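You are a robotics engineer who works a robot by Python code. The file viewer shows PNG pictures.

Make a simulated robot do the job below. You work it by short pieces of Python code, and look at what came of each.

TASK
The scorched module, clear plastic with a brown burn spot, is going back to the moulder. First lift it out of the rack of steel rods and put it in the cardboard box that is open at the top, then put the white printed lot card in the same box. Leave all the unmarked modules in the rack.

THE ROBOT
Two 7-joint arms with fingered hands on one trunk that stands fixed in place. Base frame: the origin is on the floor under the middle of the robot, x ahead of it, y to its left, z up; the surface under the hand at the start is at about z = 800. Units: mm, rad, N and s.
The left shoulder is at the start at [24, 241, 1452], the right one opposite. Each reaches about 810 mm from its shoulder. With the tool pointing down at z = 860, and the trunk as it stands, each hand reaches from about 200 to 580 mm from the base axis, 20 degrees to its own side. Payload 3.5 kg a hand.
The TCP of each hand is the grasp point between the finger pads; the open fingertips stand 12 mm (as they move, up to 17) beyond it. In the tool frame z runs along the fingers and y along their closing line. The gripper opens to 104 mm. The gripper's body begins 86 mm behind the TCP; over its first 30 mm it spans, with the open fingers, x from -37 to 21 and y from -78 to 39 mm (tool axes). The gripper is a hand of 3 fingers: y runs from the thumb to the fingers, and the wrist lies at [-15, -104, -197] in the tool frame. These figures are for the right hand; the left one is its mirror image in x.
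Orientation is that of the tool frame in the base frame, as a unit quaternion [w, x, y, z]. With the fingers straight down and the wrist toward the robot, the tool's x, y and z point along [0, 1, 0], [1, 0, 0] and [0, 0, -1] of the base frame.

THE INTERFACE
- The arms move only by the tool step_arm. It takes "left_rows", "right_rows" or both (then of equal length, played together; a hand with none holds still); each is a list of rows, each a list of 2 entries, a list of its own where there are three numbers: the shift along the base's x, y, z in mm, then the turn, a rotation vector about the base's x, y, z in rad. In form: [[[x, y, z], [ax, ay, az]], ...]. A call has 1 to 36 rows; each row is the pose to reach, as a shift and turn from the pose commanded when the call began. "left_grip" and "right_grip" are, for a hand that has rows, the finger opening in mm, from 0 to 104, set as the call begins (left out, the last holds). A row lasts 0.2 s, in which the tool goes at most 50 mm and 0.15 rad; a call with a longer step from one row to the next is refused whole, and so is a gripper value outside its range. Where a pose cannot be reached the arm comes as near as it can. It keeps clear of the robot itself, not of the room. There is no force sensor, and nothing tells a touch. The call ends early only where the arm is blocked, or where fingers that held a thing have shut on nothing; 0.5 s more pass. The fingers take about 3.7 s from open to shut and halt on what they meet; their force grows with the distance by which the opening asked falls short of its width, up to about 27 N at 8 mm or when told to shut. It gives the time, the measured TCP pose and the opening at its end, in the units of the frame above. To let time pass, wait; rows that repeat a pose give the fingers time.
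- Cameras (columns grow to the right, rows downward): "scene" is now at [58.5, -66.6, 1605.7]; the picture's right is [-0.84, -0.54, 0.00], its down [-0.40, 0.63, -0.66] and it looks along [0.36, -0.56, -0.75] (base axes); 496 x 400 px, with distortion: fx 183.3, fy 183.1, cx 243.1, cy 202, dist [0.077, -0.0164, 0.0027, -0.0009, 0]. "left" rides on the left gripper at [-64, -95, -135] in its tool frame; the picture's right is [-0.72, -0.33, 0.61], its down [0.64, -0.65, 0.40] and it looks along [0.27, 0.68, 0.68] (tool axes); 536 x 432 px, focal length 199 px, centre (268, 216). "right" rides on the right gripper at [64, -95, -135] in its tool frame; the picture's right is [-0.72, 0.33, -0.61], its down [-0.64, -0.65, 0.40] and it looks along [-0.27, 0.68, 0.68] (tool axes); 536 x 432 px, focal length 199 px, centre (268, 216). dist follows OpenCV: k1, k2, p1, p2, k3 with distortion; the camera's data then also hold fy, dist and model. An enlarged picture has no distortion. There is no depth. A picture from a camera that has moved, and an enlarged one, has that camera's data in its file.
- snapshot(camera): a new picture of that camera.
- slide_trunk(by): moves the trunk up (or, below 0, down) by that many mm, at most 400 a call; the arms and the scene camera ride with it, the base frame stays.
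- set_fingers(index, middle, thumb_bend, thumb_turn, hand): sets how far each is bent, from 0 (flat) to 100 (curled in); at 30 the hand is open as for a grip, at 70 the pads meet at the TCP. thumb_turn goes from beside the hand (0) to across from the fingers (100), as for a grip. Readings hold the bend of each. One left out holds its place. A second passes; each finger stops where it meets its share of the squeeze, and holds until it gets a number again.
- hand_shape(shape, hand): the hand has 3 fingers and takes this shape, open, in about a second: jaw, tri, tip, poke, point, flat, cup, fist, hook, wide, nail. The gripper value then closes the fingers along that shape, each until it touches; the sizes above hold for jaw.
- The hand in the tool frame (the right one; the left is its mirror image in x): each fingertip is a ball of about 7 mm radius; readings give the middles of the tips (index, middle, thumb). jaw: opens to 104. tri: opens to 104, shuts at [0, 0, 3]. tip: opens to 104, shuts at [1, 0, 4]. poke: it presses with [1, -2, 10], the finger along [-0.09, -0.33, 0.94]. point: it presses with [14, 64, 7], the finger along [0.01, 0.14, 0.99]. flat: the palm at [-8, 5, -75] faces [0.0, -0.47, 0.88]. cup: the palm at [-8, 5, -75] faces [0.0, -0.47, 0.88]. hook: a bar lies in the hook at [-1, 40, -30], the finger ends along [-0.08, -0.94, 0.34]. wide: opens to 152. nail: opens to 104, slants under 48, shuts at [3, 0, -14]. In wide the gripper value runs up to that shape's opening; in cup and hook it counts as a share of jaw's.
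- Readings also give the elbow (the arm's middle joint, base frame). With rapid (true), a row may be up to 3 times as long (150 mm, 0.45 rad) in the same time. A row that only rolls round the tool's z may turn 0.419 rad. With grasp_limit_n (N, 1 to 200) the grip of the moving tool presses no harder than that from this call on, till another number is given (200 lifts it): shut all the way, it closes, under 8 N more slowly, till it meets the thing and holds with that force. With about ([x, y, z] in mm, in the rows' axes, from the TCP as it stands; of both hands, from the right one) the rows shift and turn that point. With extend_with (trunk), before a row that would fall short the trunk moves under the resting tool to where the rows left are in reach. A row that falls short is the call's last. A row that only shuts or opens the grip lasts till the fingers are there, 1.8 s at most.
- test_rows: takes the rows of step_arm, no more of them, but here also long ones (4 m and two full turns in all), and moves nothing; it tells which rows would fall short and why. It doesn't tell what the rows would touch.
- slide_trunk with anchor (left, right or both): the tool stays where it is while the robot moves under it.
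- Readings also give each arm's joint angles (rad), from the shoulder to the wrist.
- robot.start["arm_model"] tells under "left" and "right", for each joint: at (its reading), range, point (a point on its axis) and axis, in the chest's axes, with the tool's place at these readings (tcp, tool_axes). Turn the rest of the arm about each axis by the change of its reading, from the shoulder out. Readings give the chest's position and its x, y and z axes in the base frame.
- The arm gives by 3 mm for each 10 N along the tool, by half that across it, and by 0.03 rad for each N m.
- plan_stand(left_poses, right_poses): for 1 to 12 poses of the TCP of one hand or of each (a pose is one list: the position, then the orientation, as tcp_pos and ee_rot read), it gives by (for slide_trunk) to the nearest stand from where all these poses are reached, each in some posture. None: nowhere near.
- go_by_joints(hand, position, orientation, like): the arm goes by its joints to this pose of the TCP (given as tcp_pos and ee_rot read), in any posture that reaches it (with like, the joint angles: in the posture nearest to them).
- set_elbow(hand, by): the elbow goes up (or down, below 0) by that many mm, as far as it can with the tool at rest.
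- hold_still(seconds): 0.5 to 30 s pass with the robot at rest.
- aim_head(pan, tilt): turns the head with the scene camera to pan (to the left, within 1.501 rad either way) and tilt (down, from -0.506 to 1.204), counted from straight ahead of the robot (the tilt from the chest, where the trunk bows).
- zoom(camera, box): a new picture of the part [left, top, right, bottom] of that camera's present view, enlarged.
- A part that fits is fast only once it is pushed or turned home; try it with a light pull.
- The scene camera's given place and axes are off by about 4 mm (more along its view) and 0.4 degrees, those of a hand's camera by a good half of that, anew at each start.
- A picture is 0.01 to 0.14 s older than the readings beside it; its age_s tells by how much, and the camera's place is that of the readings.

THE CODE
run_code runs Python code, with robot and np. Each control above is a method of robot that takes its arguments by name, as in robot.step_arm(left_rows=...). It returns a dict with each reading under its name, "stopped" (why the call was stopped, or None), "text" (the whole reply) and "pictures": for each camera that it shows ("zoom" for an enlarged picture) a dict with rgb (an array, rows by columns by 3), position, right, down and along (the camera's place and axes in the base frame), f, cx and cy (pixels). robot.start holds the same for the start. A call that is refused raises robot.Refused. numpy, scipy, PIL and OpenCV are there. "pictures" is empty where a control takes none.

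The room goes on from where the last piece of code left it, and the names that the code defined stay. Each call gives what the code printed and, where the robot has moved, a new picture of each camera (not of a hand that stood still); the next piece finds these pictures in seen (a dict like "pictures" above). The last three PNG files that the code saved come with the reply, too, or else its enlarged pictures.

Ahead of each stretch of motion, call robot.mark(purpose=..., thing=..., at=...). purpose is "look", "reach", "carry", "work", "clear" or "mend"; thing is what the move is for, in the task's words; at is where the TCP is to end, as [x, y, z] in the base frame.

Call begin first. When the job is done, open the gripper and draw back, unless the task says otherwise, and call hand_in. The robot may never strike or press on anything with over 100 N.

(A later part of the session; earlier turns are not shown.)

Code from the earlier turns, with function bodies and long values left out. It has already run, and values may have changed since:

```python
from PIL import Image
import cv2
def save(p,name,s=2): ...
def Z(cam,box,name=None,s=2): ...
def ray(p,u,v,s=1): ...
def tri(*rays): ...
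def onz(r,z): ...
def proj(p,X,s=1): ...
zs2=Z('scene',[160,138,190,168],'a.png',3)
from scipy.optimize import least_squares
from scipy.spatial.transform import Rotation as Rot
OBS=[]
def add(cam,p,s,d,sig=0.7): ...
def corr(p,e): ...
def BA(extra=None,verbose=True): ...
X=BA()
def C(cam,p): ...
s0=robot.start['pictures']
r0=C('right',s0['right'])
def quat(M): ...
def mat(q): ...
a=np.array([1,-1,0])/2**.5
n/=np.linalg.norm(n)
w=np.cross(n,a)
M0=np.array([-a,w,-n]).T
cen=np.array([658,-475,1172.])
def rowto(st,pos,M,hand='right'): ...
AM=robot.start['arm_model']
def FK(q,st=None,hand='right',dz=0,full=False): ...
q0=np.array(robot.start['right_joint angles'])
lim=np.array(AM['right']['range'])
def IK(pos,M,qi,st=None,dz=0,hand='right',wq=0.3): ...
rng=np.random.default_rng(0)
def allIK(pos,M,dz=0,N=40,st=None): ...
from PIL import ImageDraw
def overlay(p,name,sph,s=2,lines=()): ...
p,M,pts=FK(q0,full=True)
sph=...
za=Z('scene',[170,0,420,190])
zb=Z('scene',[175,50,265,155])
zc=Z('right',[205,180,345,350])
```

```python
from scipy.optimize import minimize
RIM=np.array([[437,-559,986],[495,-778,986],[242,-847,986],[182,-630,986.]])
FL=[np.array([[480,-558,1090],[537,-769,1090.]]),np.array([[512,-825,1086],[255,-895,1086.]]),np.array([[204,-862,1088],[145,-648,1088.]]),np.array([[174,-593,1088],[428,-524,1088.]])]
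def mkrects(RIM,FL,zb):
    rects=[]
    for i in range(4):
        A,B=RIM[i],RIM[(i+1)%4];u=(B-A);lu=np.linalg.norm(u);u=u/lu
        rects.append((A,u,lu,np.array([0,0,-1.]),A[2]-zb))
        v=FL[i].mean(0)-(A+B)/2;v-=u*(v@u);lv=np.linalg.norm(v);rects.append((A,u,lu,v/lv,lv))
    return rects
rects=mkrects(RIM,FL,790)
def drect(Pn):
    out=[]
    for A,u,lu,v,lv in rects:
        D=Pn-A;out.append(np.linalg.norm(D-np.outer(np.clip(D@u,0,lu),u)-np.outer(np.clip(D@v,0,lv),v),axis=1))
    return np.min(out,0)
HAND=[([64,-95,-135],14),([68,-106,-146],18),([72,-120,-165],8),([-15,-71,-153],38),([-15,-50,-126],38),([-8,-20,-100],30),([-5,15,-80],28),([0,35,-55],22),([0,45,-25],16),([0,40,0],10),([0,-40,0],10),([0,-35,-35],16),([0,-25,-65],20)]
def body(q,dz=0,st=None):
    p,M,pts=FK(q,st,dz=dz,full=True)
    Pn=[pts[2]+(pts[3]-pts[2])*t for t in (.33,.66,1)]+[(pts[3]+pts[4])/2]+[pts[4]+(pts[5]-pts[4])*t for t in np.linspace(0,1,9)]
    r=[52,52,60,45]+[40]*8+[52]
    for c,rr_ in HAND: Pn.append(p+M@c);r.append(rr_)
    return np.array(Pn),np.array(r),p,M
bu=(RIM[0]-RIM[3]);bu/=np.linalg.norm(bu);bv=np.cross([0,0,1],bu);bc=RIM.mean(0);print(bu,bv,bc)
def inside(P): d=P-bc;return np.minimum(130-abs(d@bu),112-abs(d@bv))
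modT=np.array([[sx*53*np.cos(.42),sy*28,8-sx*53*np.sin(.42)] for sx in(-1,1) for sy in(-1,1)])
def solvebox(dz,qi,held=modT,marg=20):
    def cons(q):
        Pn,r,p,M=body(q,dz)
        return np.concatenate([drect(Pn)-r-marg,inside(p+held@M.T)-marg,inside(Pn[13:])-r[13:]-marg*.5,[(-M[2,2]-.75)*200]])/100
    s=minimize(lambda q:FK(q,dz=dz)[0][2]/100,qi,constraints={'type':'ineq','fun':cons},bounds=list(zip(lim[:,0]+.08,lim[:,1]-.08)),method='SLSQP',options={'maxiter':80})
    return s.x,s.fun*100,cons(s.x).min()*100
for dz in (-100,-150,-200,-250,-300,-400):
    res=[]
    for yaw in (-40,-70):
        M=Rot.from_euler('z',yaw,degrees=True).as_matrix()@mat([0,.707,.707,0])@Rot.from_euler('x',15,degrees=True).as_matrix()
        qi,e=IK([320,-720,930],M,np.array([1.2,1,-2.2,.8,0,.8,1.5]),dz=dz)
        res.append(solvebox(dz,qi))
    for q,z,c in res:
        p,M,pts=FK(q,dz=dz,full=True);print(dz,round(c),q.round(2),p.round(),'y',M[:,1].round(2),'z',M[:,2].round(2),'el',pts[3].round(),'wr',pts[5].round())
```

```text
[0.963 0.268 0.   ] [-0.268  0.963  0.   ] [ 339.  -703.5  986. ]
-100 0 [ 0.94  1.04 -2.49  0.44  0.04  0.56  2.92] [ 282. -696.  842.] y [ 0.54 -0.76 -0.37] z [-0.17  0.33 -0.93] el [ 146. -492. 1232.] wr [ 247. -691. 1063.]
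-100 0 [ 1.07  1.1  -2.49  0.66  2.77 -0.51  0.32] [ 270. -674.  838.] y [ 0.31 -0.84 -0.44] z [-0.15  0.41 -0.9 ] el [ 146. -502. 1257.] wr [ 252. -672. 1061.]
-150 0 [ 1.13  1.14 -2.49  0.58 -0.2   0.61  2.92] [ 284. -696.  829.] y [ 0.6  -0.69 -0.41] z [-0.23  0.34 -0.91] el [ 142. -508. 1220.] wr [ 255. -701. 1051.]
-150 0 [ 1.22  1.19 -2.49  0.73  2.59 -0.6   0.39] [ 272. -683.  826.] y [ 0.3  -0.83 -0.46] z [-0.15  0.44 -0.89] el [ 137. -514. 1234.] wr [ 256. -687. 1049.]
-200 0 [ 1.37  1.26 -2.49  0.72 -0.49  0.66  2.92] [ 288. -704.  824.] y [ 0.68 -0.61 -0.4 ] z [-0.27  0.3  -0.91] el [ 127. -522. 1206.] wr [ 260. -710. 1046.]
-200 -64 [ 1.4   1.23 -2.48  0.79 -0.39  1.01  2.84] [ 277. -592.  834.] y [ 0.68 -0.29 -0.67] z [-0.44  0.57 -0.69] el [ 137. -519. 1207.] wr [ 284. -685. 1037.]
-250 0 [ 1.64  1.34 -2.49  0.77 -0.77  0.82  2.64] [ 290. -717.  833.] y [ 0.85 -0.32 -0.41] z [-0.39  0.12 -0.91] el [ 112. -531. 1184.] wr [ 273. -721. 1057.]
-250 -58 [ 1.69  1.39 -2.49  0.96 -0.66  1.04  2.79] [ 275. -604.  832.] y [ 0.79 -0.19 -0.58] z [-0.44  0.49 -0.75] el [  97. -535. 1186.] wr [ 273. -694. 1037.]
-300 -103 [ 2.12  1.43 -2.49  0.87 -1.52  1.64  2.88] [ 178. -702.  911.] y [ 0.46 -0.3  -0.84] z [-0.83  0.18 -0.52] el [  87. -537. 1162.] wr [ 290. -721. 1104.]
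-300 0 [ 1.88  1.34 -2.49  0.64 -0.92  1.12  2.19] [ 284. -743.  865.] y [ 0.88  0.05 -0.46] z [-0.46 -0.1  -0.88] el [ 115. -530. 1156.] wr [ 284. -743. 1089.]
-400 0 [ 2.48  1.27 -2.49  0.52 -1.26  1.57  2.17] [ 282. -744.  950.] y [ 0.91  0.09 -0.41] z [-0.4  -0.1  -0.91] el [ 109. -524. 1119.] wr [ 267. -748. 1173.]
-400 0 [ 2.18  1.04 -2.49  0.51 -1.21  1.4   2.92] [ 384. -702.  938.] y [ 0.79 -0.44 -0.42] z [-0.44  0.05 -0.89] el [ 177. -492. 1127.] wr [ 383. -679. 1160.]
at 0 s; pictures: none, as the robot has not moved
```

```python
sc0=C('scene',s0['scene']);l0=C('left',s0['left'])
print('conv end',tri(ray(sc0,3,1078,3),ray(l0,815,955,3)),tri(ray(sc0,112,1052,3),ray(l0,882,987,3)))
# yellow cable: left-cam points vs right-cam curve
yr=[(10,100),(20,250),(45,350),(80,450),(120,550),(160,650),(197,785)]
for uv in [(1140,0),(1175,150),(1215,350),(1250,550),(1290,750),(1317,905)]:
    best=min((tri(ray(l0,*uv,3),ray(r0,*(np.array(yr[i])*(1-t)+np.array(yr[i+1])*t),3)) for i in range(6) for t in np.linspace(0,1,20)),key=lambda x:x[1][0]);print('cable',best)
Mg=M0@Rot.from_euler('y',-25,degrees=True).as_matrix()
hov=cen+n*50+[0,0,170]
for name,qi in (('B',[2.0,.9,-2.3,.85,-.2,.6,1.5]),('C',[1.5,.9,-1.3,.8,2.05,-.8,-1.27]),('A',[1.9,.9,-2.5,.8,-2.8,-.6,-2])):
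    q,e=IK(hov,Mg,np.array(qi));print(name,q.round(2),e)
    for t in np.linspace(0,1,9):
        p,M,pts=FK(q0+(q-q0)*t,full=True);print('   ',p.round(),M[:,2].round(2),pts[3].round(),pts[5].round())
```

```text
conv end (array([ 482.5,  166.7, 1104.3]), [3.3, 3.3]) (array([ 434.3,  120.5, 1104.8]), [0.0, 0.0])
cable (array([ 367.7, -220.3, 1469.1]), [69.1, 69.1])
cable (array([ 374.6, -218.1, 1451.4]), [60.6, 60.6])
cable (array([ 381.6, -209.2, 1419. ]), [44.4, 44.4])
cable (array([ 381.1, -191.9, 1381.4]), [21.5, 21.5])
cable (array([ 367.9, -173.3, 1327.3]), [0.2, 0.2])
cable (array([ 371.9, -172.8,  833.5]), [0.4, 0.4])
B [ 2.05  0.84 -2.33  0.72 -0.31  0.79  1.69] 6.760396458093539e-06
    [ 362. -392. 1358.] [-0. -0. -1.] [  49. -542. 1426.] [ 257. -407. 1556.]
    [ 390. -353. 1338.] [-0.05  0.59 -0.8 ] [  65. -537. 1403.] [ 301. -445. 1522.]
    [ 434. -323. 1332.] [ 0.1   0.91 -0.4 ] [  91. -529. 1386.] [ 346. -465. 1481.]
    [ 486. -306. 1320.] [ 0.39  0.92 -0.1 ] [ 123. -519. 1381.] [ 391. -468. 1442.]
    [ 535. -302. 1298.] [ 0.68  0.72 -0.09] [ 157. -506. 1388.] [ 433. -464. 1413.]
    [ 576. -315. 1274.] [ 0.84  0.45 -0.31] [ 189. -492. 1408.] [ 468. -463. 1402.]
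    [ 607. -349. 1269.] [ 0.79  0.16 -0.6 ] [ 214. -477. 1440.] [ 493. -475. 1415.]
    [ 632. -408. 1303.] [ 0.61 -0.05 -0.79] [ 227. -464. 1483.] [ 504. -503. 1460.]
    [ 648. -485. 1390.] [ 0.48 -0.12 -0.87] [ 227. -452. 1532.] [ 492. -543. 1539.]
C [ 1.61  0.9  -1.18  0.73  1.85 -1.01 -1.17] 9.237182968617529e-05
    [ 362. -392. 1358.] [-0. -0. -1.] [  49. -542. 1426.] [ 257. -407. 1556.]
    [ 388. -308. 1408.] [-0.02  0.68 -0.73] [  60. -538. 1406.] [ 287. -453. 1546.]
    [ 427. -293. 1519.] [ 0.01  1.   -0.05] [  79. -533. 1391.] [ 319. -489. 1528.]
    [ 485. -369. 1617.] [0.14 0.75 0.65] [ 104. -525. 1382.] [ 354. -515. 1509.]
    [ 558. -490. 1635.] [0.36 0.12 0.92] [ 133. -515. 1381.] [ 390. -529. 1492.]
    [ 626. -584. 1569.] [ 0.59 -0.47  0.65] [ 163. -503. 1389.] [ 425. -535. 1484.]
    [ 668. -607. 1468.] [ 0.7  -0.71  0.05] [ 192. -490. 1407.] [ 456. -536. 1487.]
    [ 673. -562. 1395.] [ 0.65 -0.54 -0.54] [ 216. -475. 1434.] [ 480. -538. 1505.]
    [ 648. -485. 1390.] [ 0.48 -0.12 -0.87] [ 234. -460. 1469.] [ 492. -543. 1539.]
A [ 1.75  0.61 -2.56  0.04 -2.85 -1.16 -1.66] 30.76803882776594
    [ 362. -392. 1358.] [-0. -0. -1.] [  49. -542. 1426.] [ 257. -407. 1556.]
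    [ 454. -422. 1326.] [ 0.18  0.27 -0.95] [  65. -535. 1392.] [ 315. -465. 1496.]
    [ 532. -454. 1272.] [ 0.35  0.37 -0.86] [  92. -523. 1365.] [ 366. -496. 1416.]
    [ 593. -472. 1214.] [ 0.48  0.36 -0.8 ] [ 128. -506. 1349.] [ 408. -502. 1337.]
    [ 637. -475. 1177.] [ 0.57  0.31 -0.76] [ 168. -486. 1346.] [ 439. -501. 1278.]
    [ 669. -471. 1174.] [ 0.62  0.27 -0.74] [ 207. -464. 1358.] [ 464. -509. 1256.]
    [ 687. -467. 1209.] [ 0.63  0.24 -0.74] [ 241. -442. 1384.] [ 487. -533. 1285.]
    [ 686. -474. 1278.] [ 0.59  0.16 -0.79] [ 267. -420. 1422.] [ 504. -562. 1375.]
    [ 660. -494. 1383.] [ 0.52 -0.05 -0.85] [ 282. -400. 1471.] [ 500. -568. 1521.]
at 0 s; pictures: none, as the robot has not moved
```

```python
rodtops=np.array([X[k] for k in 'A B C D E F G H A1 B1 C1 D1 E1 F1 G1 H1'.split()])+[0,0,6]
def dseg(Pn,A,B):
    d=B-A;t=np.clip((Pn-A)@d/(d@d),0,1);return np.linalg.norm(Pn-A-np.outer(t,d),axis=1)
def clear(q,dz=0,st=None):
    Pn,r,p,M=body(q,dz,st)
    Pn=np.vstack([Pn,p+M@[0,60,3],p+M@[0,-60,3]]);r=np.r_[r,16,9]
    rods=min((dseg(Pn,t,t-n*260)-r-5).min() for t in rodtops)
    post=min((np.linalg.norm(Pn[:,:2]-c,axis=1)-r-rad).min() for c,rad in (([462,-180],33),([410,-180],30),([370,-174],12)))
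    return round(rods),round(post),round((drect(Pn)-r).min())
for off in ([0,0,0],[-20,-20,30],[-40,-40,20],[-60,-30,0]):
  for q3 in (-2.3,-1.9,-1.5,-1.0):
    h=hov+off
    q,e=IK(h,Mg,np.array([2.0+(-q3-2.3)*.4,.9,q3,.85,-2.6-q3,.8,1.7]))
    path=[q0+(q-q0)*t for t in np.linspace(0,1,21)]
    print(off,q.round(2),round(e,1),'minz',round(min(FK(x)[0][2] for x in path)),np.min([clear(x) for x in path],0))
```

```text
[0, 0, 0] [ 2.01  0.87 -2.19  0.72 -0.45  0.81  1.75] 0.0 minz 1280 [ 49  84 225]
[0, 0, 0] [ 1.9   0.9  -1.91  0.72 -0.71  0.85  1.84] 0.0 minz 1302 [ 57 103 236]
[0, 0, 0] [ 1.77  0.91 -1.58  0.72 -0.99  0.92  1.91] 0.0 minz 1325 [ 81 121 239]
[0, 0, 0] [ 1.55  0.87 -1.01  0.72 -1.42  1.06  1.98] 0.0 minz 1357 [120 143 243]
[-20, -20, 30] [ 2.05  0.92 -2.1   0.72 -0.59  0.9   1.8 ] 0.0 minz 1310 [ 66  96 240]
[-20, -20, 30] [ 1.93  0.95 -1.79  0.72 -0.84  0.96  1.87] 0.0 minz 1333 [ 82 114 243]
[-20, -20, 30] [ 1.81  0.95 -1.51  0.72 -1.06  1.02  1.92] 0.0 minz 1352 [106 127 247]
[-20, -20, 30] [ 1.63  0.92 -1.04  0.72 -1.39  1.13  1.97] 0.0 minz 1358 [140 144 250]
[-40, -40, 20] [ 2.09  1.   -2.15  0.79 -0.57  0.89  1.76] 0.0 minz 1316 [ 73  95 242]
[-40, -40, 20] [ 1.95  1.03 -1.82  0.79 -0.82  0.95  1.85] 0.0 minz 1338 [ 91 112 245]
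[-40, -40, 20] [ 1.8   1.04 -1.5   0.79 -1.04  1.02  1.9 ] 0.0 minz 1358 [116 127 247]
[-40, -40, 20] [ 1.59  1.   -1.03  0.79 -1.36  1.13  1.96] 0.0 minz 1358 [147 142 251]
[-60, -30, 0] [ 2.13  1.13 -2.14  1.04 -0.7   0.79  1.86] 0.0 minz 1337 [ 93  88 259]
[-60, -30, 0] [ 2.02  1.15 -1.94  1.04 -0.84  0.83  1.92] 0.0 minz 1347 [102  98 258]
[-60, -30, 0] [ 1.84  1.17 -1.65  1.04 -1.01  0.89  1.98] 0.0 minz 1358 [117 110 260]
[-60, -30, 0] [ 1.47  1.13 -1.02  1.04 -1.33  1.05  2.06] 0.0 minz 1358 [151 132 256]
at 0 s; pictures: none, as the robot has not moved
```

```python
h1=hov+[-40,-40,20]
robot.mark(purpose='reach',thing='scorched module',at=[658,-475,1172])
st=robot.hand_shape(shape='tip',hand='right');print(st['text'])
st=robot.go_by_joints(hand='right',position=list(map(float,h1)),orientation=list(map(float,quat(Mg))),like=[1.92,1.03,-1.75,0.79,-0.87,0.96,1.86]);print(st['text'])
```

```text
t: 0.9
left_tcp_pos: [403.9, -68.0, 1434.9]
left_ee_rot: [0.0, 0.706, 0.708, 0.001]
left_opening: 103.5
left_shape: jaw
left_bend: [30.0, 30.0, 30.0, 97.0]
left_fingertips: [[-5.6, 58.9, 3.0], [11.1, 58.3, 3.6], [0.8, -58.9, 2.1]]
left_joint angles: [1.904, 0.007, -1.297, 1.623, 1.248, -1.845, 1.529]
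left_elbow: [309.0, 214.8, 1556.9]
right_tcp_pos: [361.3, -391.6, 1359.2]
right_ee_rot: [0.0, 0.707, 0.708, 0.0]
right_opening: 103.1
right_shape: tip
right_bend: [31.0, 90.0, 30.0, 97.0]
right_fingertips: [[1.2, 57.3, 3.0], [-8.8, -3.9, -41.6], [-0.4, -59.6, 2.0]]
right_joint angles: [-0.028, 1.442, 0.532, 2.243, -1.747, 1.51, -2.539]
right_elbow: [47.7, -542.6, 1427.1]
trunk travel left (down, up): [-547.0, 207.0]
chest position: [4.7, -0.4, 1451.7]
chest axes: [[0.9999, 0.0, -0.0124], [0.0, 1.0, 0.0], [0.0124, 0.0, 0.9999]]
head pan, tilt: [-1.0, 0.848]
t: 6.0
left_tcp_pos: [403.9, -67.8, 1434.9]
left_ee_rot: [0.0, 0.706, 0.708, 0.001]
left_opening: 103.5
left_shape: jaw
left_bend: [30.0, 30.0, 30.0, 97.0]
left_fingertips: [[-5.6, 58.9, 3.0], [11.1, 58.3, 3.6], [0.8, -58.9, 2.1]]
left_joint angles: [1.909, 0.009, -1.304, 1.625, 1.255, -1.84, 1.531]
left_elbow: [307.7, 217.0, 1555.8]
right_tcp_pos: [607.0, -524.5, 1411.4]
right_ee_rot: [0.25, 0.396, 0.882, 0.043]
right_opening: 103.8
right_shape: tip
right_bend: [30.0, 93.0, 30.0, 97.0]
right_fingertips: [[-0.4, 58.2, 1.5], [-8.7, -3.9, -46.7], [-0.2, -59.6, 2.8]]
right_joint angles: [1.878, 1.035, -1.677, 0.785, -0.92, 0.981, 1.866]
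right_elbow: [194.4, -481.9, 1505.5]
trunk travel left (down, up): [-547.0, 207.0]
chest position: [4.6, -0.4, 1452.0]
chest axes: [[0.9999, 0.0, -0.0124], [0.0, 1.0, 0.0], [0.0124, 0.0, 0.9999]]
head pan, tilt: [-1.0, 0.848]
at 6 s; pictures: scene, right
```

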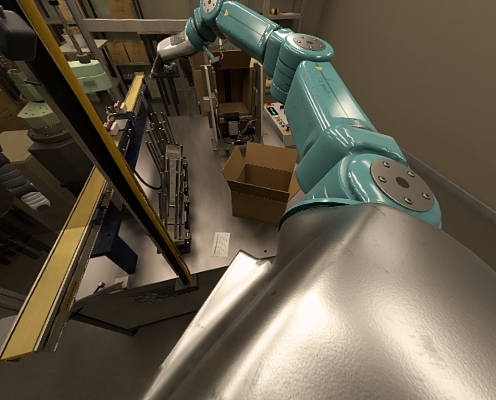

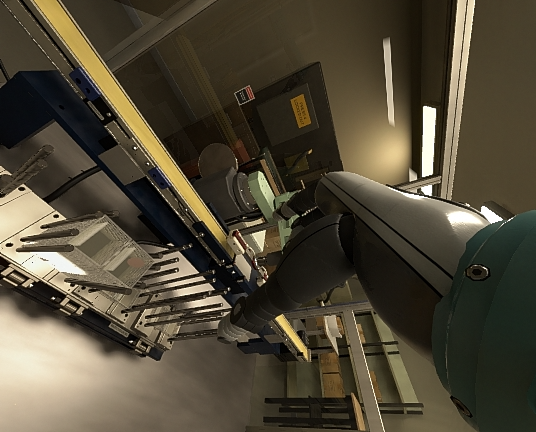

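```python
r1=Z('right',[62,205,172,305],'a.png',3)
r1b=Z('right',[120,250,250,360],'b.png',2)
```

```text
at 6 s; pictures: a.png, b.png
```

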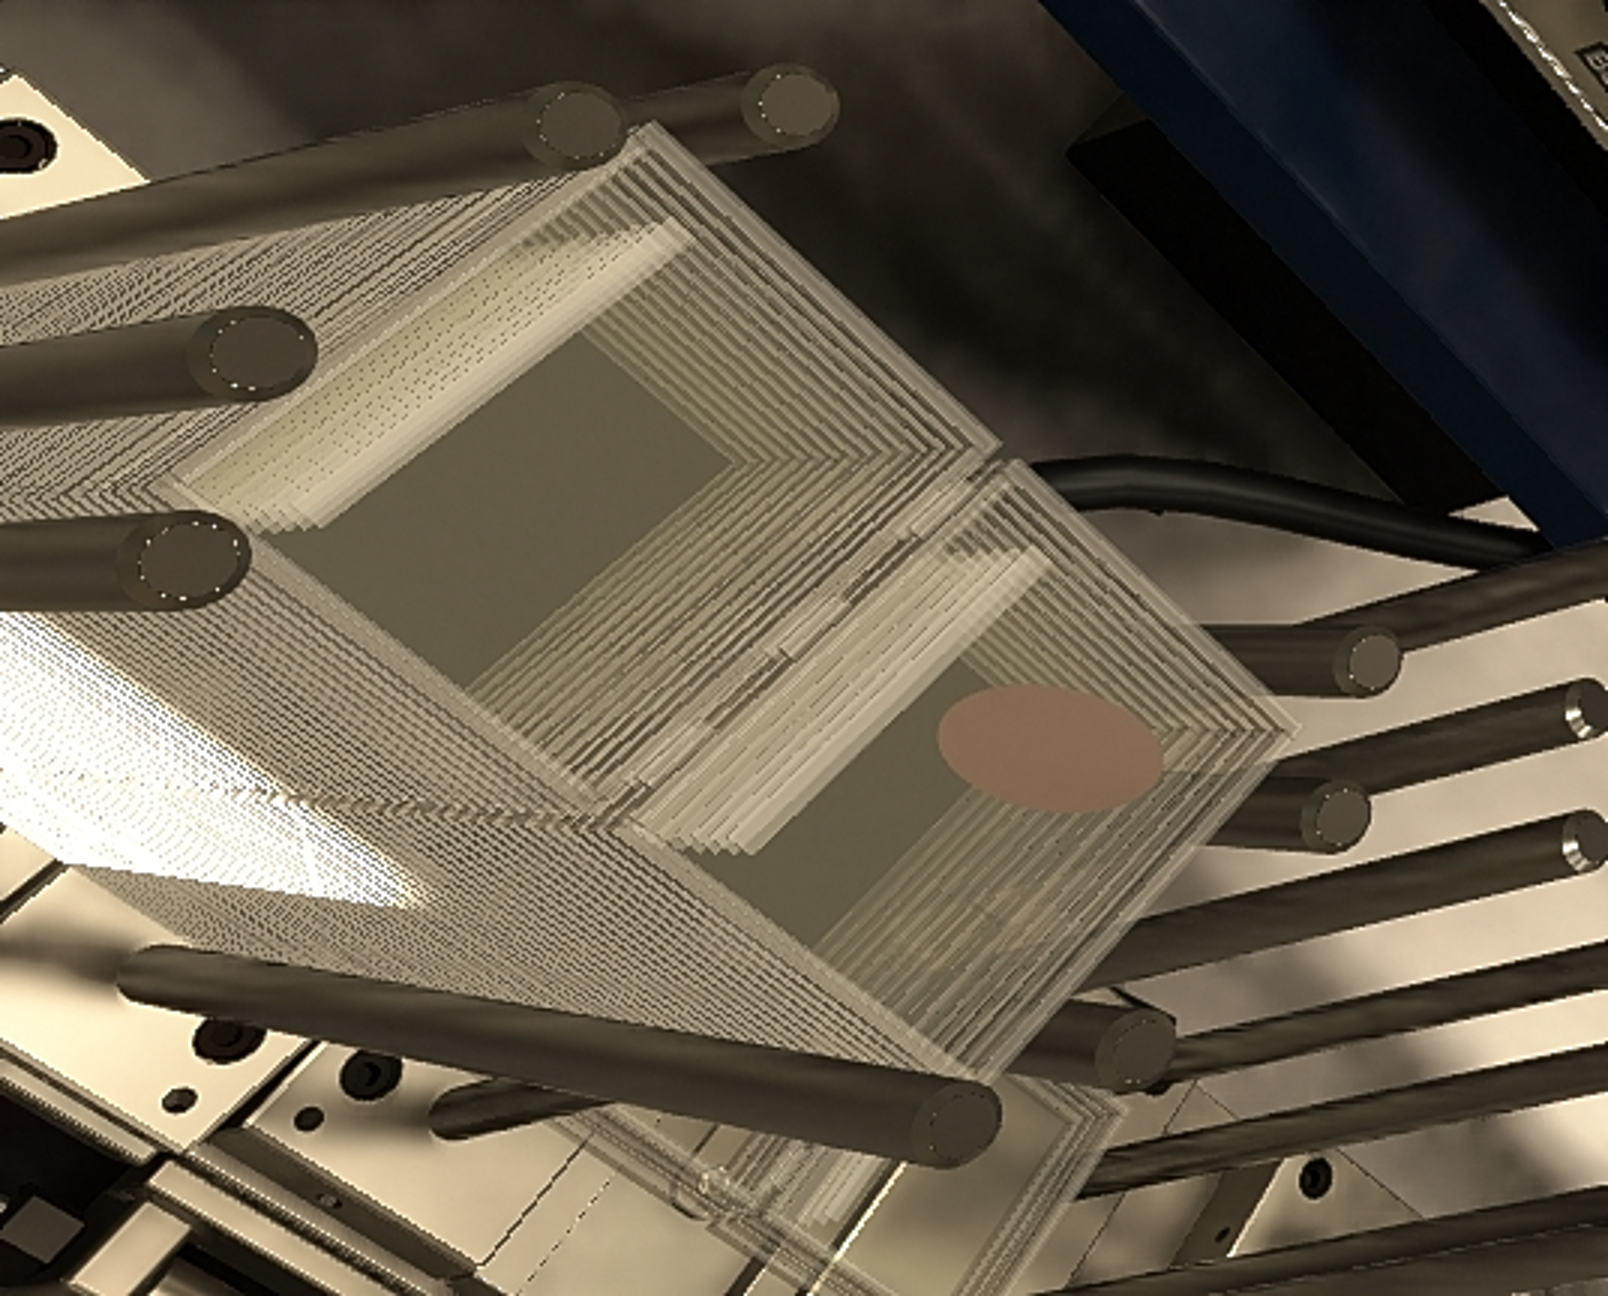

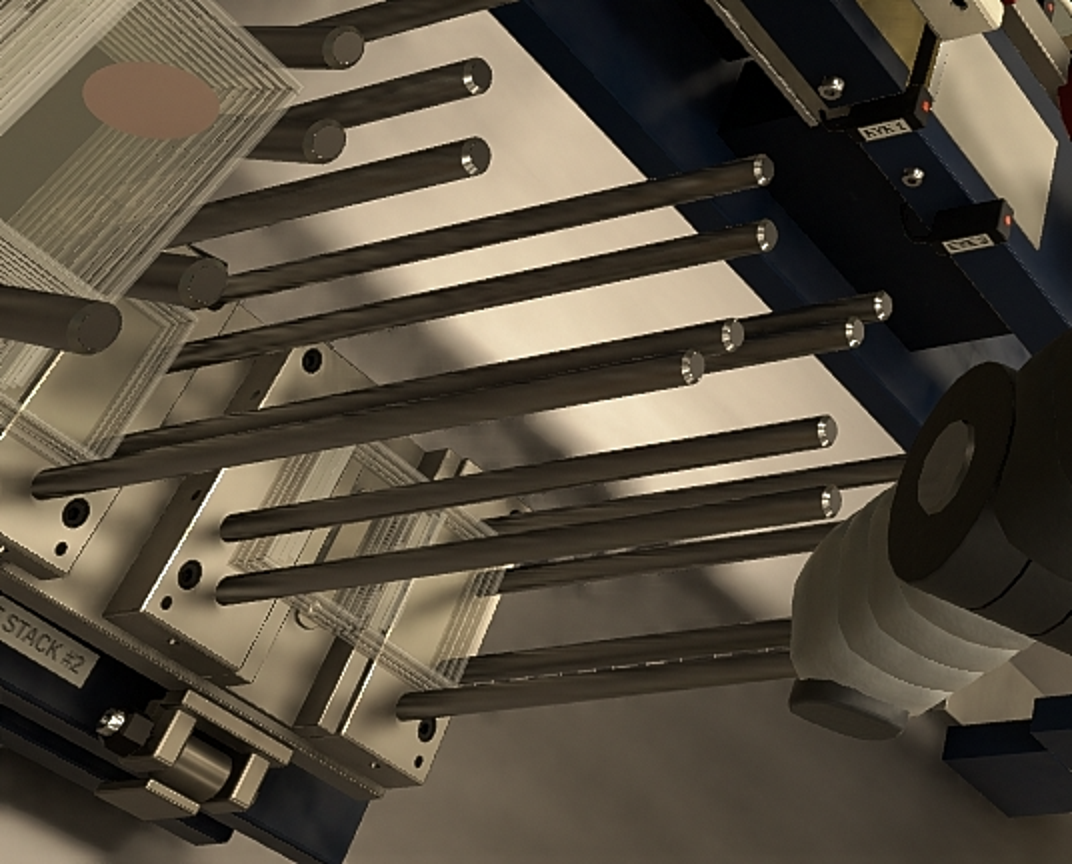

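```python
add('right',r1,3,dict(H=(793,103),G=(579,124),F=(257,353),E=(190,557),A=(1373,661),B=(1341,816),C=(1143,1049),D=(963,1123),spot=(1051,748),c1=(1302,725),c5=(650,121)))
add('scene',zs2,3,dict(c5=(373,826),c6=(952,885)))
X=BA()
for k in 'A B C D E F G H spot c1 c2 c5 k1 k2 k3 k4'.split(): print(k,X[k].round(1))
robot.mark(purpose='reach',thing='scorched module',at=[658,-475,1172])
st=robot.slide_trunk(by=-170);print(st['text'])
```

```text
rms 0.4725879768137111 max 3.2147552472237555
scene [ 0.511 -3.288  1.377 -0.002  0.003  0.004]
left [ 0.151  1.775 -3.814 -0.001  0.002 -0.001]
right [-1.264 -1.421  0.396  0.003  0.001  0.   ]
A [ 707.9 -483.5 1190.6]
B [ 704.3 -502.4 1186.5]
C [ 681.4 -525.5 1177. ]
D [ 662.5 -528.8 1172.6]
E [ 594.7 -461.1 1172.8]
F [ 598.1 -442.2 1177.2]
G [ 621.1 -419.2 1186.7]
H [ 639.8 -415.8 1191.2]
spot [ 677.1 -487.9 1172.6]
c1 [ 707.6 -489.3 1178.7]
c2 [ 671.9 -526.8 1161.8]
c5 [ 633.1 -415.  1178.6]
k1 [ 388.1 -308.4  802.1]
k2 [ 450.1 -419.3  801.8]
k3 [ 384.1 -456.3  801.1]
k4 [ 322.1 -345.3  803.2]
t: 8.6
left_tcp_pos: [402.8, -68.5, 1264.6]
left_ee_rot: [0.0, 0.706, 0.708, 0.001]
left_opening: 103.5
left_shape: jaw
left_bend: [30.0, 30.0, 30.0, 97.0]
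left_fingertips: [[-5.6, 58.9, 3.0], [11.1, 58.3, 3.6], [0.8, -58.9, 2.1]]
left_joint angles: [1.857, -0.038, -1.162, 1.693, 1.15, -2.009, 1.546]
left_elbow: [337.9, 203.9, 1357.8]
right_tcp_pos: [606.5, -524.4, 1242.2]
right_ee_rot: [0.25, 0.397, 0.882, 0.043]
right_opening: 103.8
right_shape: tip
right_bend: [30.0, 93.0, 30.0, 97.0]
right_fingertips: [[-0.4, 58.2, 1.5], [-8.7, -3.9, -46.7], [-0.2, -59.6, 2.8]]
right_joint angles: [1.721, 1.131, -1.244, 0.958, -1.216, 1.056, 2.005]
right_elbow: [196.5, -503.6, 1304.2]
trunk travel left (down, up): [-377.0, 377.0]
chest position: [26.5, 0.1, 1284.1]
chest axes: [[0.9973, 0.0, -0.0731], [0.0, 1.0, -0.0001], [0.0731, 0.0001, 0.9973]]
head pan, tilt: [-1.0, 0.848]
at 9 s; pictures: scene, right, left
```

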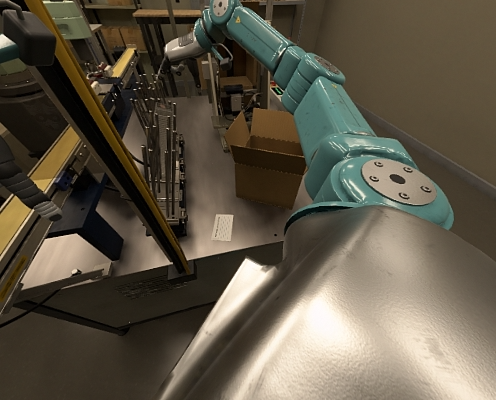

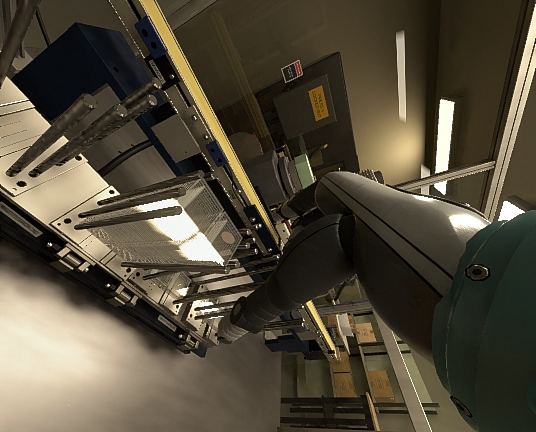

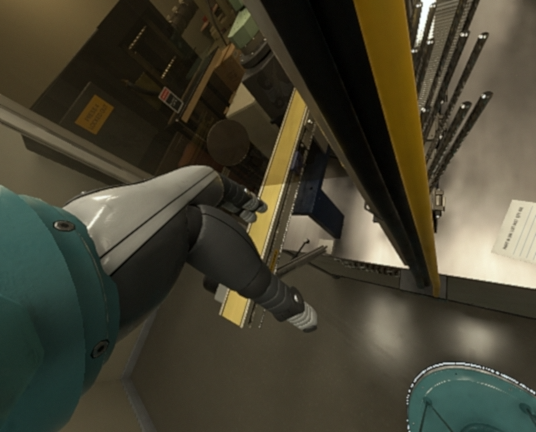

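```python
r2=Z('right',[155,165,260,280],'a.png',3)
s2=Z('scene',[135,85,190,130],'b.png',3)
r2b=Z('right',[170,200,250,275],'c.png',3)
```

```text
at 9 s; pictures: a.png, b.png, c.png
```

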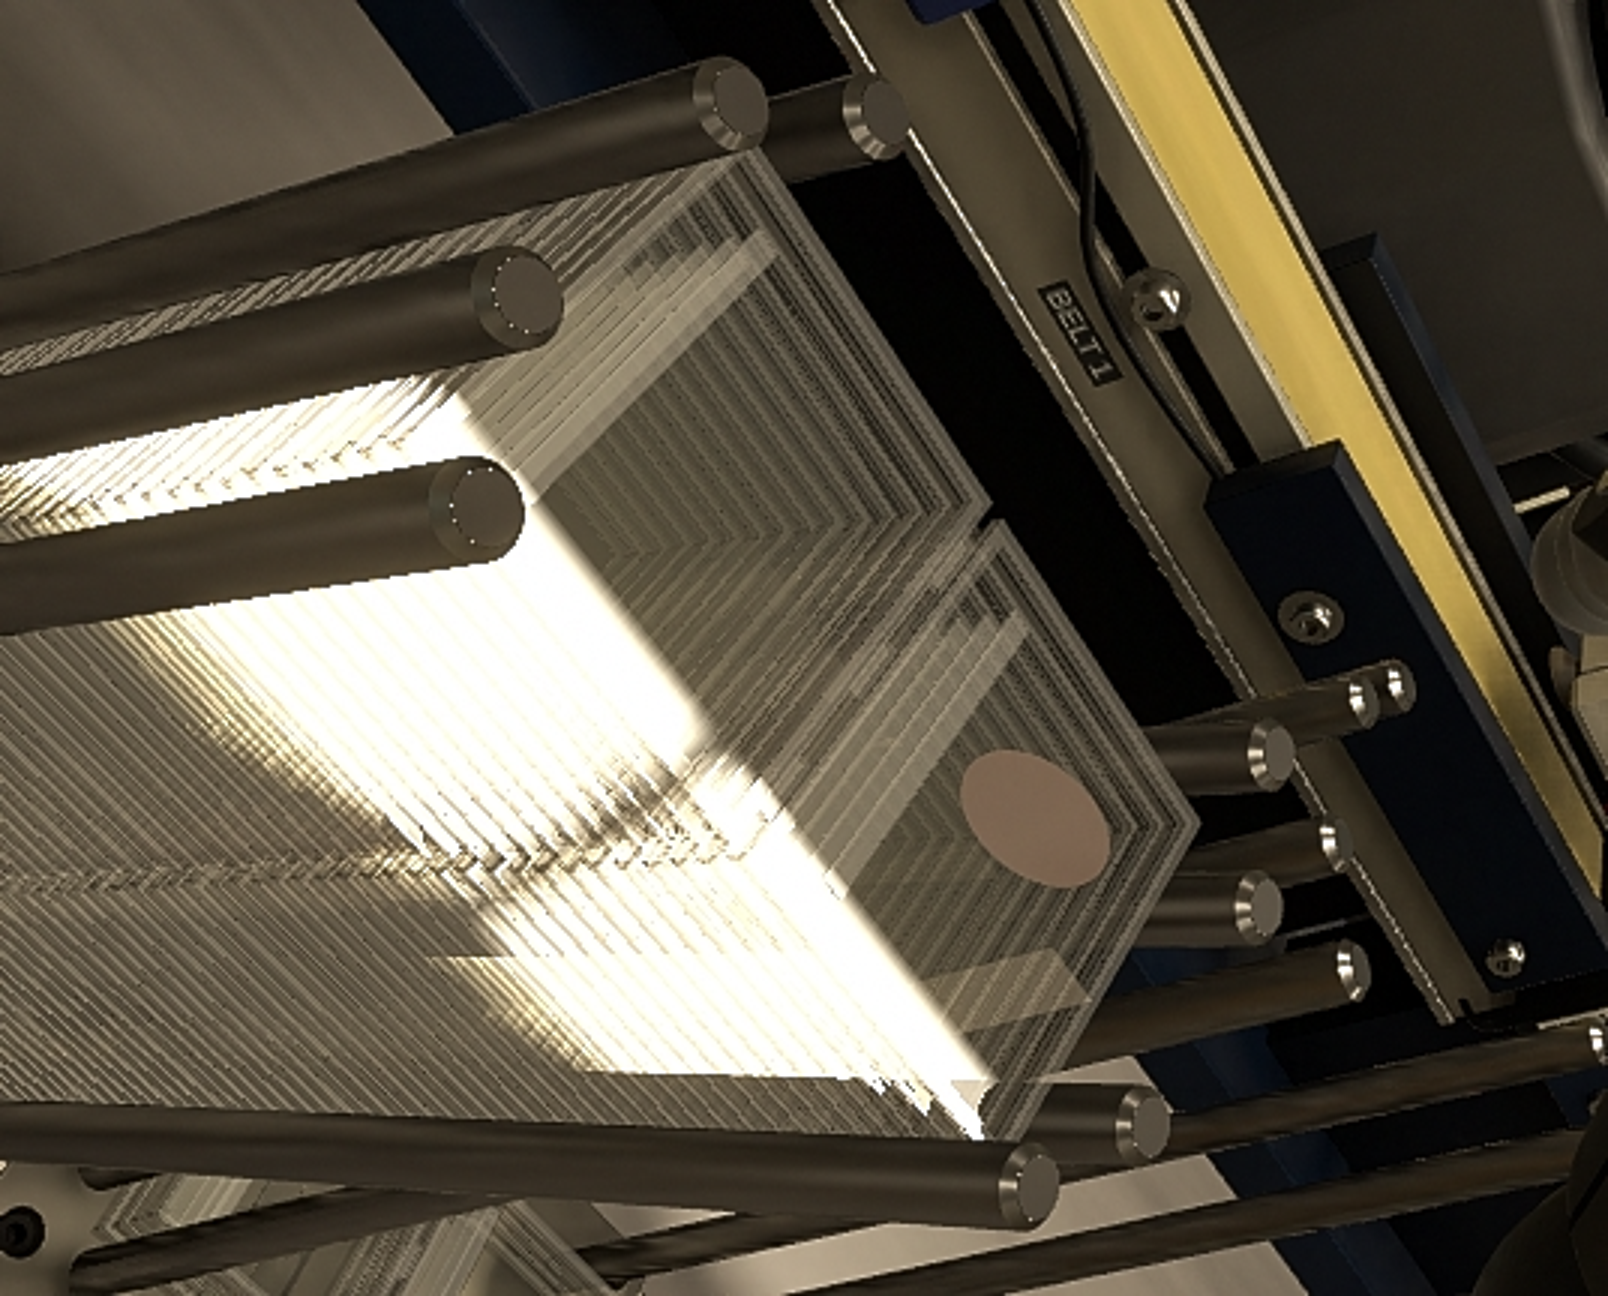

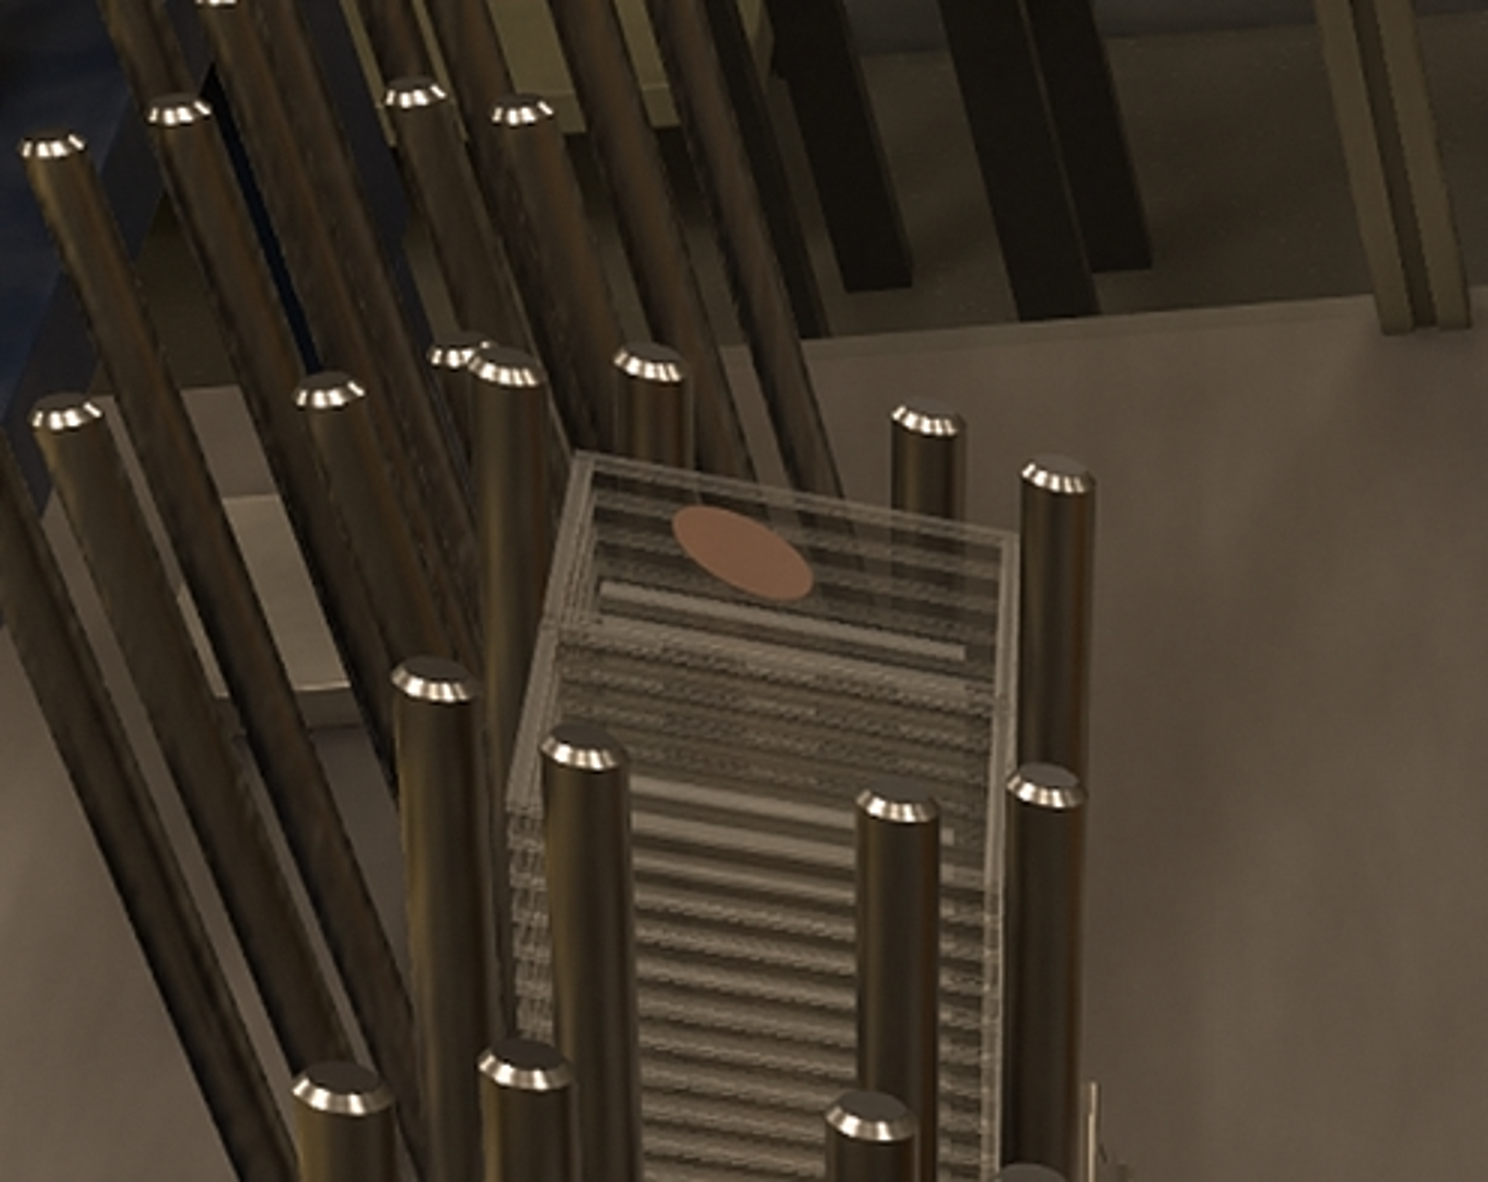

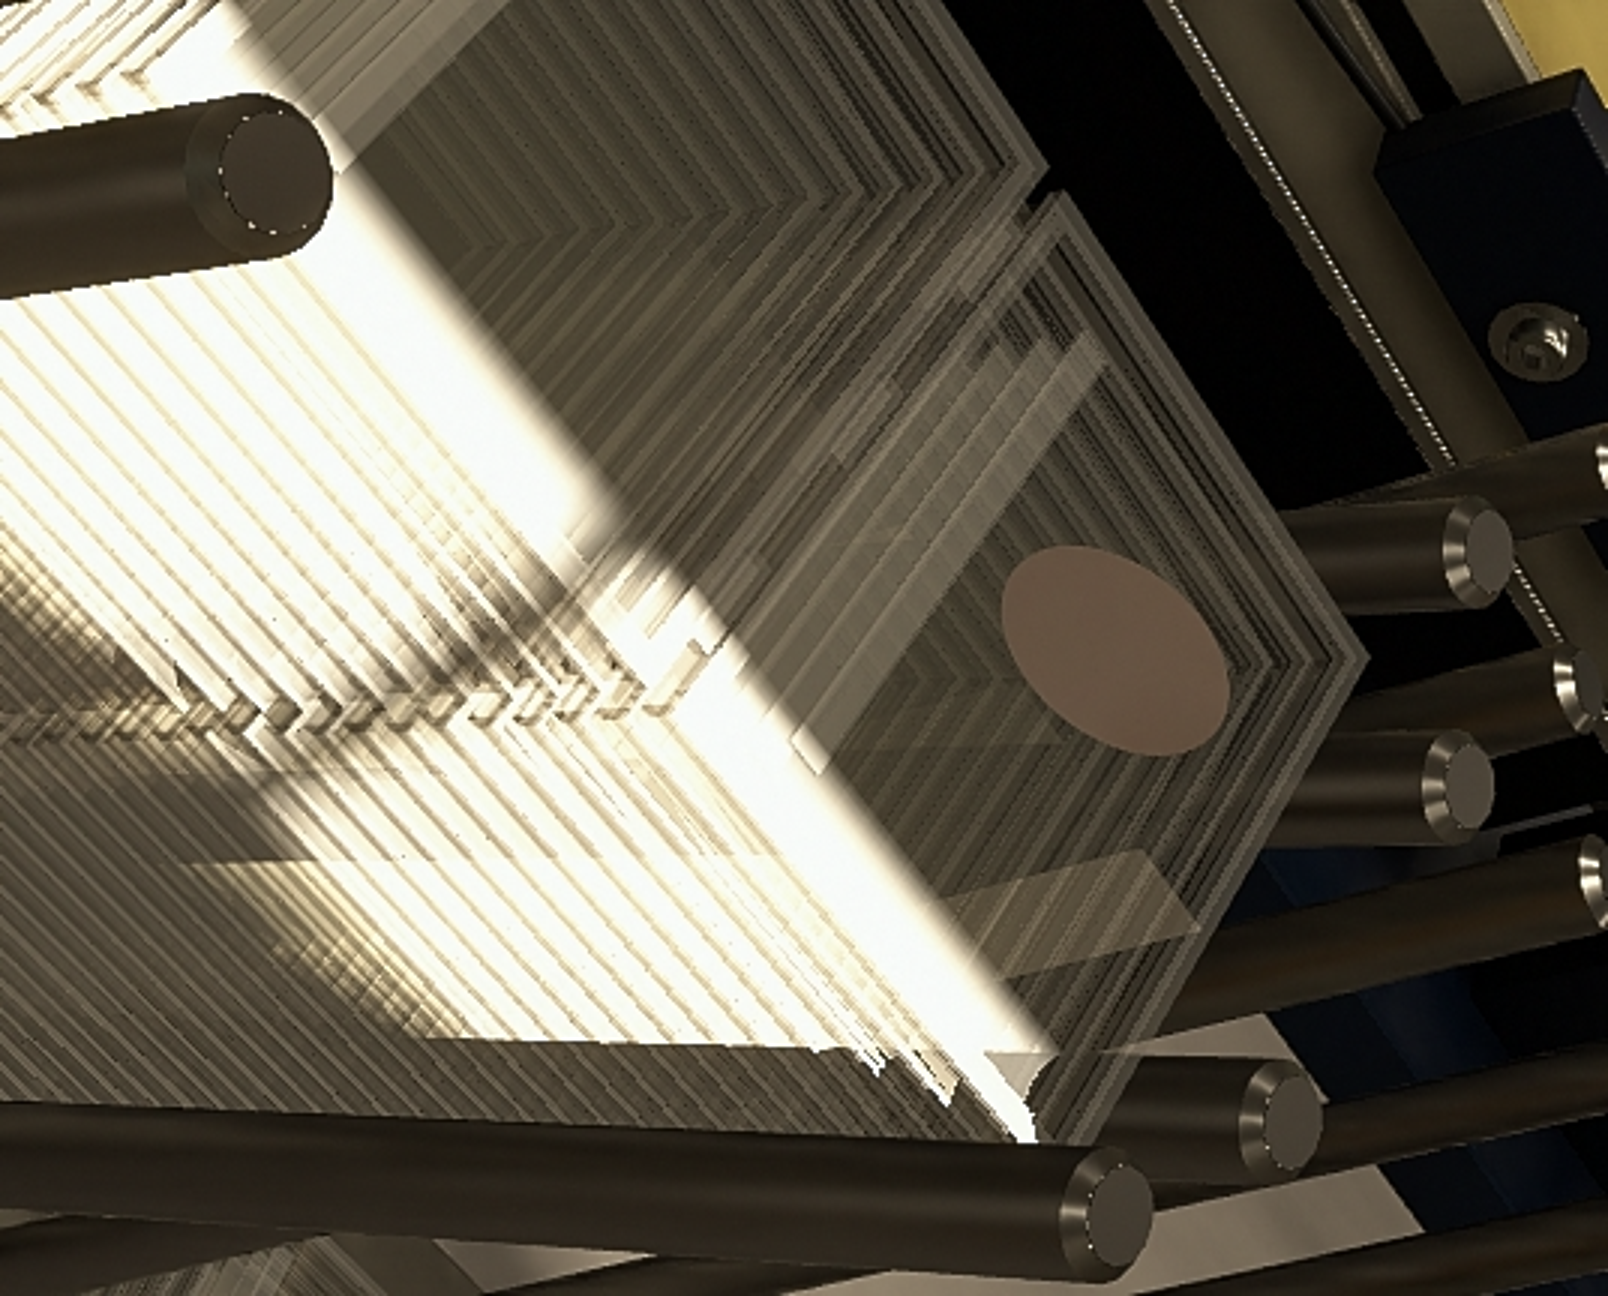

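```python
add('right',r2,3,dict(H=(886,116),G=(740,104),F=(529,295),E=(487,505),A=(1279,755),B=(1266,907),C=(1150,1125),D=(1037,1186),spot=(1036,819),c1=(1199,822),n1=(990,501),n2=(1002,518)))
add('right',r1,3,dict(n1=(1001,443),n2=(1017,458)))
add('scene',s2,3,dict(A=(506,357),B=(650,353),C=(929,407),D=(1059,465),E=(1045,777),F=(897,792),G=(583,738),H=(432,669),spot=(743,552),c1=(574,449),c2=(1020,532),c5=(506,803)))
X=BA()
for k in 'A B C D E F G H spot c1 c2 c3 c4 c5 n1 n2 k1 k2 k3 k4'.split(): print(k,X[k].round(1),(np.array([a,w,n])@(X[k]-cen)).round(1))
T=np.array([X[k] for k in 'ABCDEFGH']);print(np.linalg.svd(T-T.mean(0))[2])
for c,p,k,u,v,s in OBS:
    if k in X:
        e=proj(C(c,p),X[k])-[u,v]
        if np.abs(e).max()>1.5: print(c,k,e.round(1),p['position'])
# pitch of stack from strips
s2c=C('scene',s2)
def onplane(r,P0,nn): o,d=r;return o+d*((P0-o)@nn)/(d@nn)
print([ (onplane(ray(s2c,750,v,3),X['c5'],a)-cen)@n for v in (915,955,995,1035,1075)])
col=np.asarray(s2['rgb']).astype(float)[:,245:255].mean((1,2))
hs=np.array([(onplane(ray(s2c,250,v),X['c5'],a)-cen)@n for v in range(285,393)]);cc=col[285:393]-col[285:393].mean()
ps=np.arange(3,8,.02);print('pitch',ps[np.argmax([abs((cc*np.exp(2j*np.pi*hs/p)).sum()) for p in ps])])
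```

```text
rms 0.5607223443635978 max 2.653219018209013
scene [-0.518 -2.816  2.31  -0.002  0.004  0.002]
left [-0.937  3.166 -3.429 -0.002  0.004 -0.003]
right [-0.26  -1.021  0.814  0.003 -0.003 -0.001]
A [ 709.  -483.9 1189. ] [42.3 33.3  8.2]
B [ 705.6 -502.9 1184.6] [53.4 16.9  8.3]
C [ 682.6 -526.1 1175.2] [ 53.5 -17.1   8.3]
D [ 663.6 -529.6 1170.7] [ 42.5 -33.7   8.3]
E [ 595.3 -461.4 1170.9] [-54.  -33.7   8.5]
F [ 598.7 -442.4 1175.4] [-64.9 -17.2   8.5]
G [ 621.8 -419.3 1184.7] [-65.   16.8   8.4]
H [ 640.7 -415.8 1189.3] [-54.1  33.2   8.5]
spot [ 678.2 -488.3 1170.4] [23.7  4.3 -2.8]
c1 [ 709.  -489.8 1176.4] [46.5 25.8 -2.9]
c2 [ 671.7 -526.3 1161.3] [ 46.  -28.5  -3. ]
c3 [ 637.4 -492.  1159.5] [ -2.5 -29.   -4.7]
c4 [ 673.2 -454.1 1176.1] [-4.1 25.7 -3.1]
c5 [ 634.1 -415.  1176.3] [-59.3  25.7  -2.9]
n1 [ 671.2 -451.2 1176. ] [-7.5 26.3 -3.4]
n2 [ 672.9 -453.1 1176.2] [-4.9 26.2 -3.2]
k1 [ 386.3 -308.   803.8] [-310.2 -172.6 -333.5]
k2 [ 448.2 -418.5  803.6] [-188.3 -205.7 -324.2]
k3 [ 382.5 -455.4  803.1] [-208.6 -275.7 -304.7]
k4 [ 320.5 -344.8  805. ] [-330.7 -242.1 -312.3]
[[-0.708  0.706  0.002]
 [-0.68  -0.68  -0.275]
 [-0.193 -0.196  0.961]]
scene C [ 0.5 -1.9] [  58.5  -66.6 1605.7]
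left A [-0.2 -1.8] [ 310.4 -133.  1568.7]
[np.float64(-12.025919942396483), np.float64(-17.00659169450289), np.float64(-22.043793647465026), np.float64(-27.13849371360306), np.float64(-32.2916820289194)]
pitch 4.420000000000002
at 9 s; pictures: none, as the robot has not moved
```

```python
RF=np.array([a,w,n])
r2c=C('right',r2b)
print([round((onplane(ray(r2c,*uv,3),cen-28.3*w,w)-cen)@n,1) for uv in [(655,703),(615,700),(570,705),(530,705),(483,707),(440,707),(398,707),(360,712),(318,714),(281,716),(240,717),(200,718)]])
top=cen+RF.T@[-6.3,-1.2,-3.0];print(top)
from scipy.interpolate import CubicSpline
def pose(st): return np.array(st['right_tcp_pos'],float),mat(st['right_ee_rot'])
def ease(t): return t*t*(3-2*t)
def rows_from(st,poses):
    p0,R0=pose(st)
    return [[list(map(float,p-p0)),list(map(float,Rot.from_matrix(M@R0.T).as_rotvec()))] for p,M in poses]
def bez(ctrl,t):
    c=[np.array(x,float) for x in ctrl]
    while len(c)>1: c=[c[i]*(1-t)+c[i+1]*t for i in range(len(c)-1)]
    return c[0]
def slerp(A,B,t): return Rot.from_rotvec(t*Rot.from_matrix(B@A.T).as_rotvec()).as_matrix()@A
def curve(p0,R0,ctrl,R1,N,e=ease):
    return [(bez([p0]+list(ctrl),e(t)),slerp(R0,R1,e(t))) for t in np.arange(1,N+1)/N]
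def show(st):
    print({k:st[k] for k in ('t','stopped','right_tcp_pos','right_ee_rot','right_opening','right_bend','right_fingertips','right_joint angles','right_elbow')})
def tips(st):
    p,M=pose(st);return np.array([p+M@t for t in np.array(st['right_fingertips'])])
tg=top+n*11-Mg@[0,0,8]
rows=rows_from(st,curve(*pose(st),[tg+n*45,tg],Mg,10))
print(robot.test_rows(right_rows=rows)['text'])
robot.mark(purpose='reach',thing='scorched module',at=list(map(float,tg-n*12)))
st=robot.step_arm(right_rows=rows,right_grip=65);show(st)
print((tips(st)-top)@RF.T)
r3=Z('right',[200,170,330,320],'a.png',3)
s3=Z('scene',[135,82,190,127],'b.png',3)
```

```text
[np.float64(-4.9), np.float64(-8.5), np.float64(-13.2), np.float64(-17.2), np.float64(-22.0), np.float64(-26.4), np.float64(-30.7), np.float64(-35.2), np.float64(-39.9), np.float64(-44.2), np.float64(-48.8), np.float64(-53.5)]
[ 653.315 -470.776 1168.785]
every row is in reach
right fingertips at the last pose, as now bent (base frame): [[690.0, -433.0, 1198.0], [629.0, -476.0, 1228.0], [609.0, -513.0, 1166.0]]
{'t': 10.8, 'stopped': None, 'right_tcp_pos': [648.2, -472.3, 1185.6], 'right_ee_rot': [0.25, 0.397, 0.882, 0.044], 'right_opening': 64.4, 'right_bend': [45.0, 93.0, 45.0, 100.0], 'right_fingertips': [[0.2, 39.5, 3.9], [-8.7, -3.9, -46.7], [0.3, -39.6, 2.5]], 'right_joint angles': [1.599, 1.047, -1.276, 1.012, -1.246, 0.867, 2.075], 'right_elbow': [221.7, -486.8, 1283.9]}
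[[ -1.146  39.629  13.851]
 [-14.353  -3.813  63.465]
 [ -1.684 -39.473  15.05 ]]
at 11 s; pictures: scene, right, a.png, b.png
```

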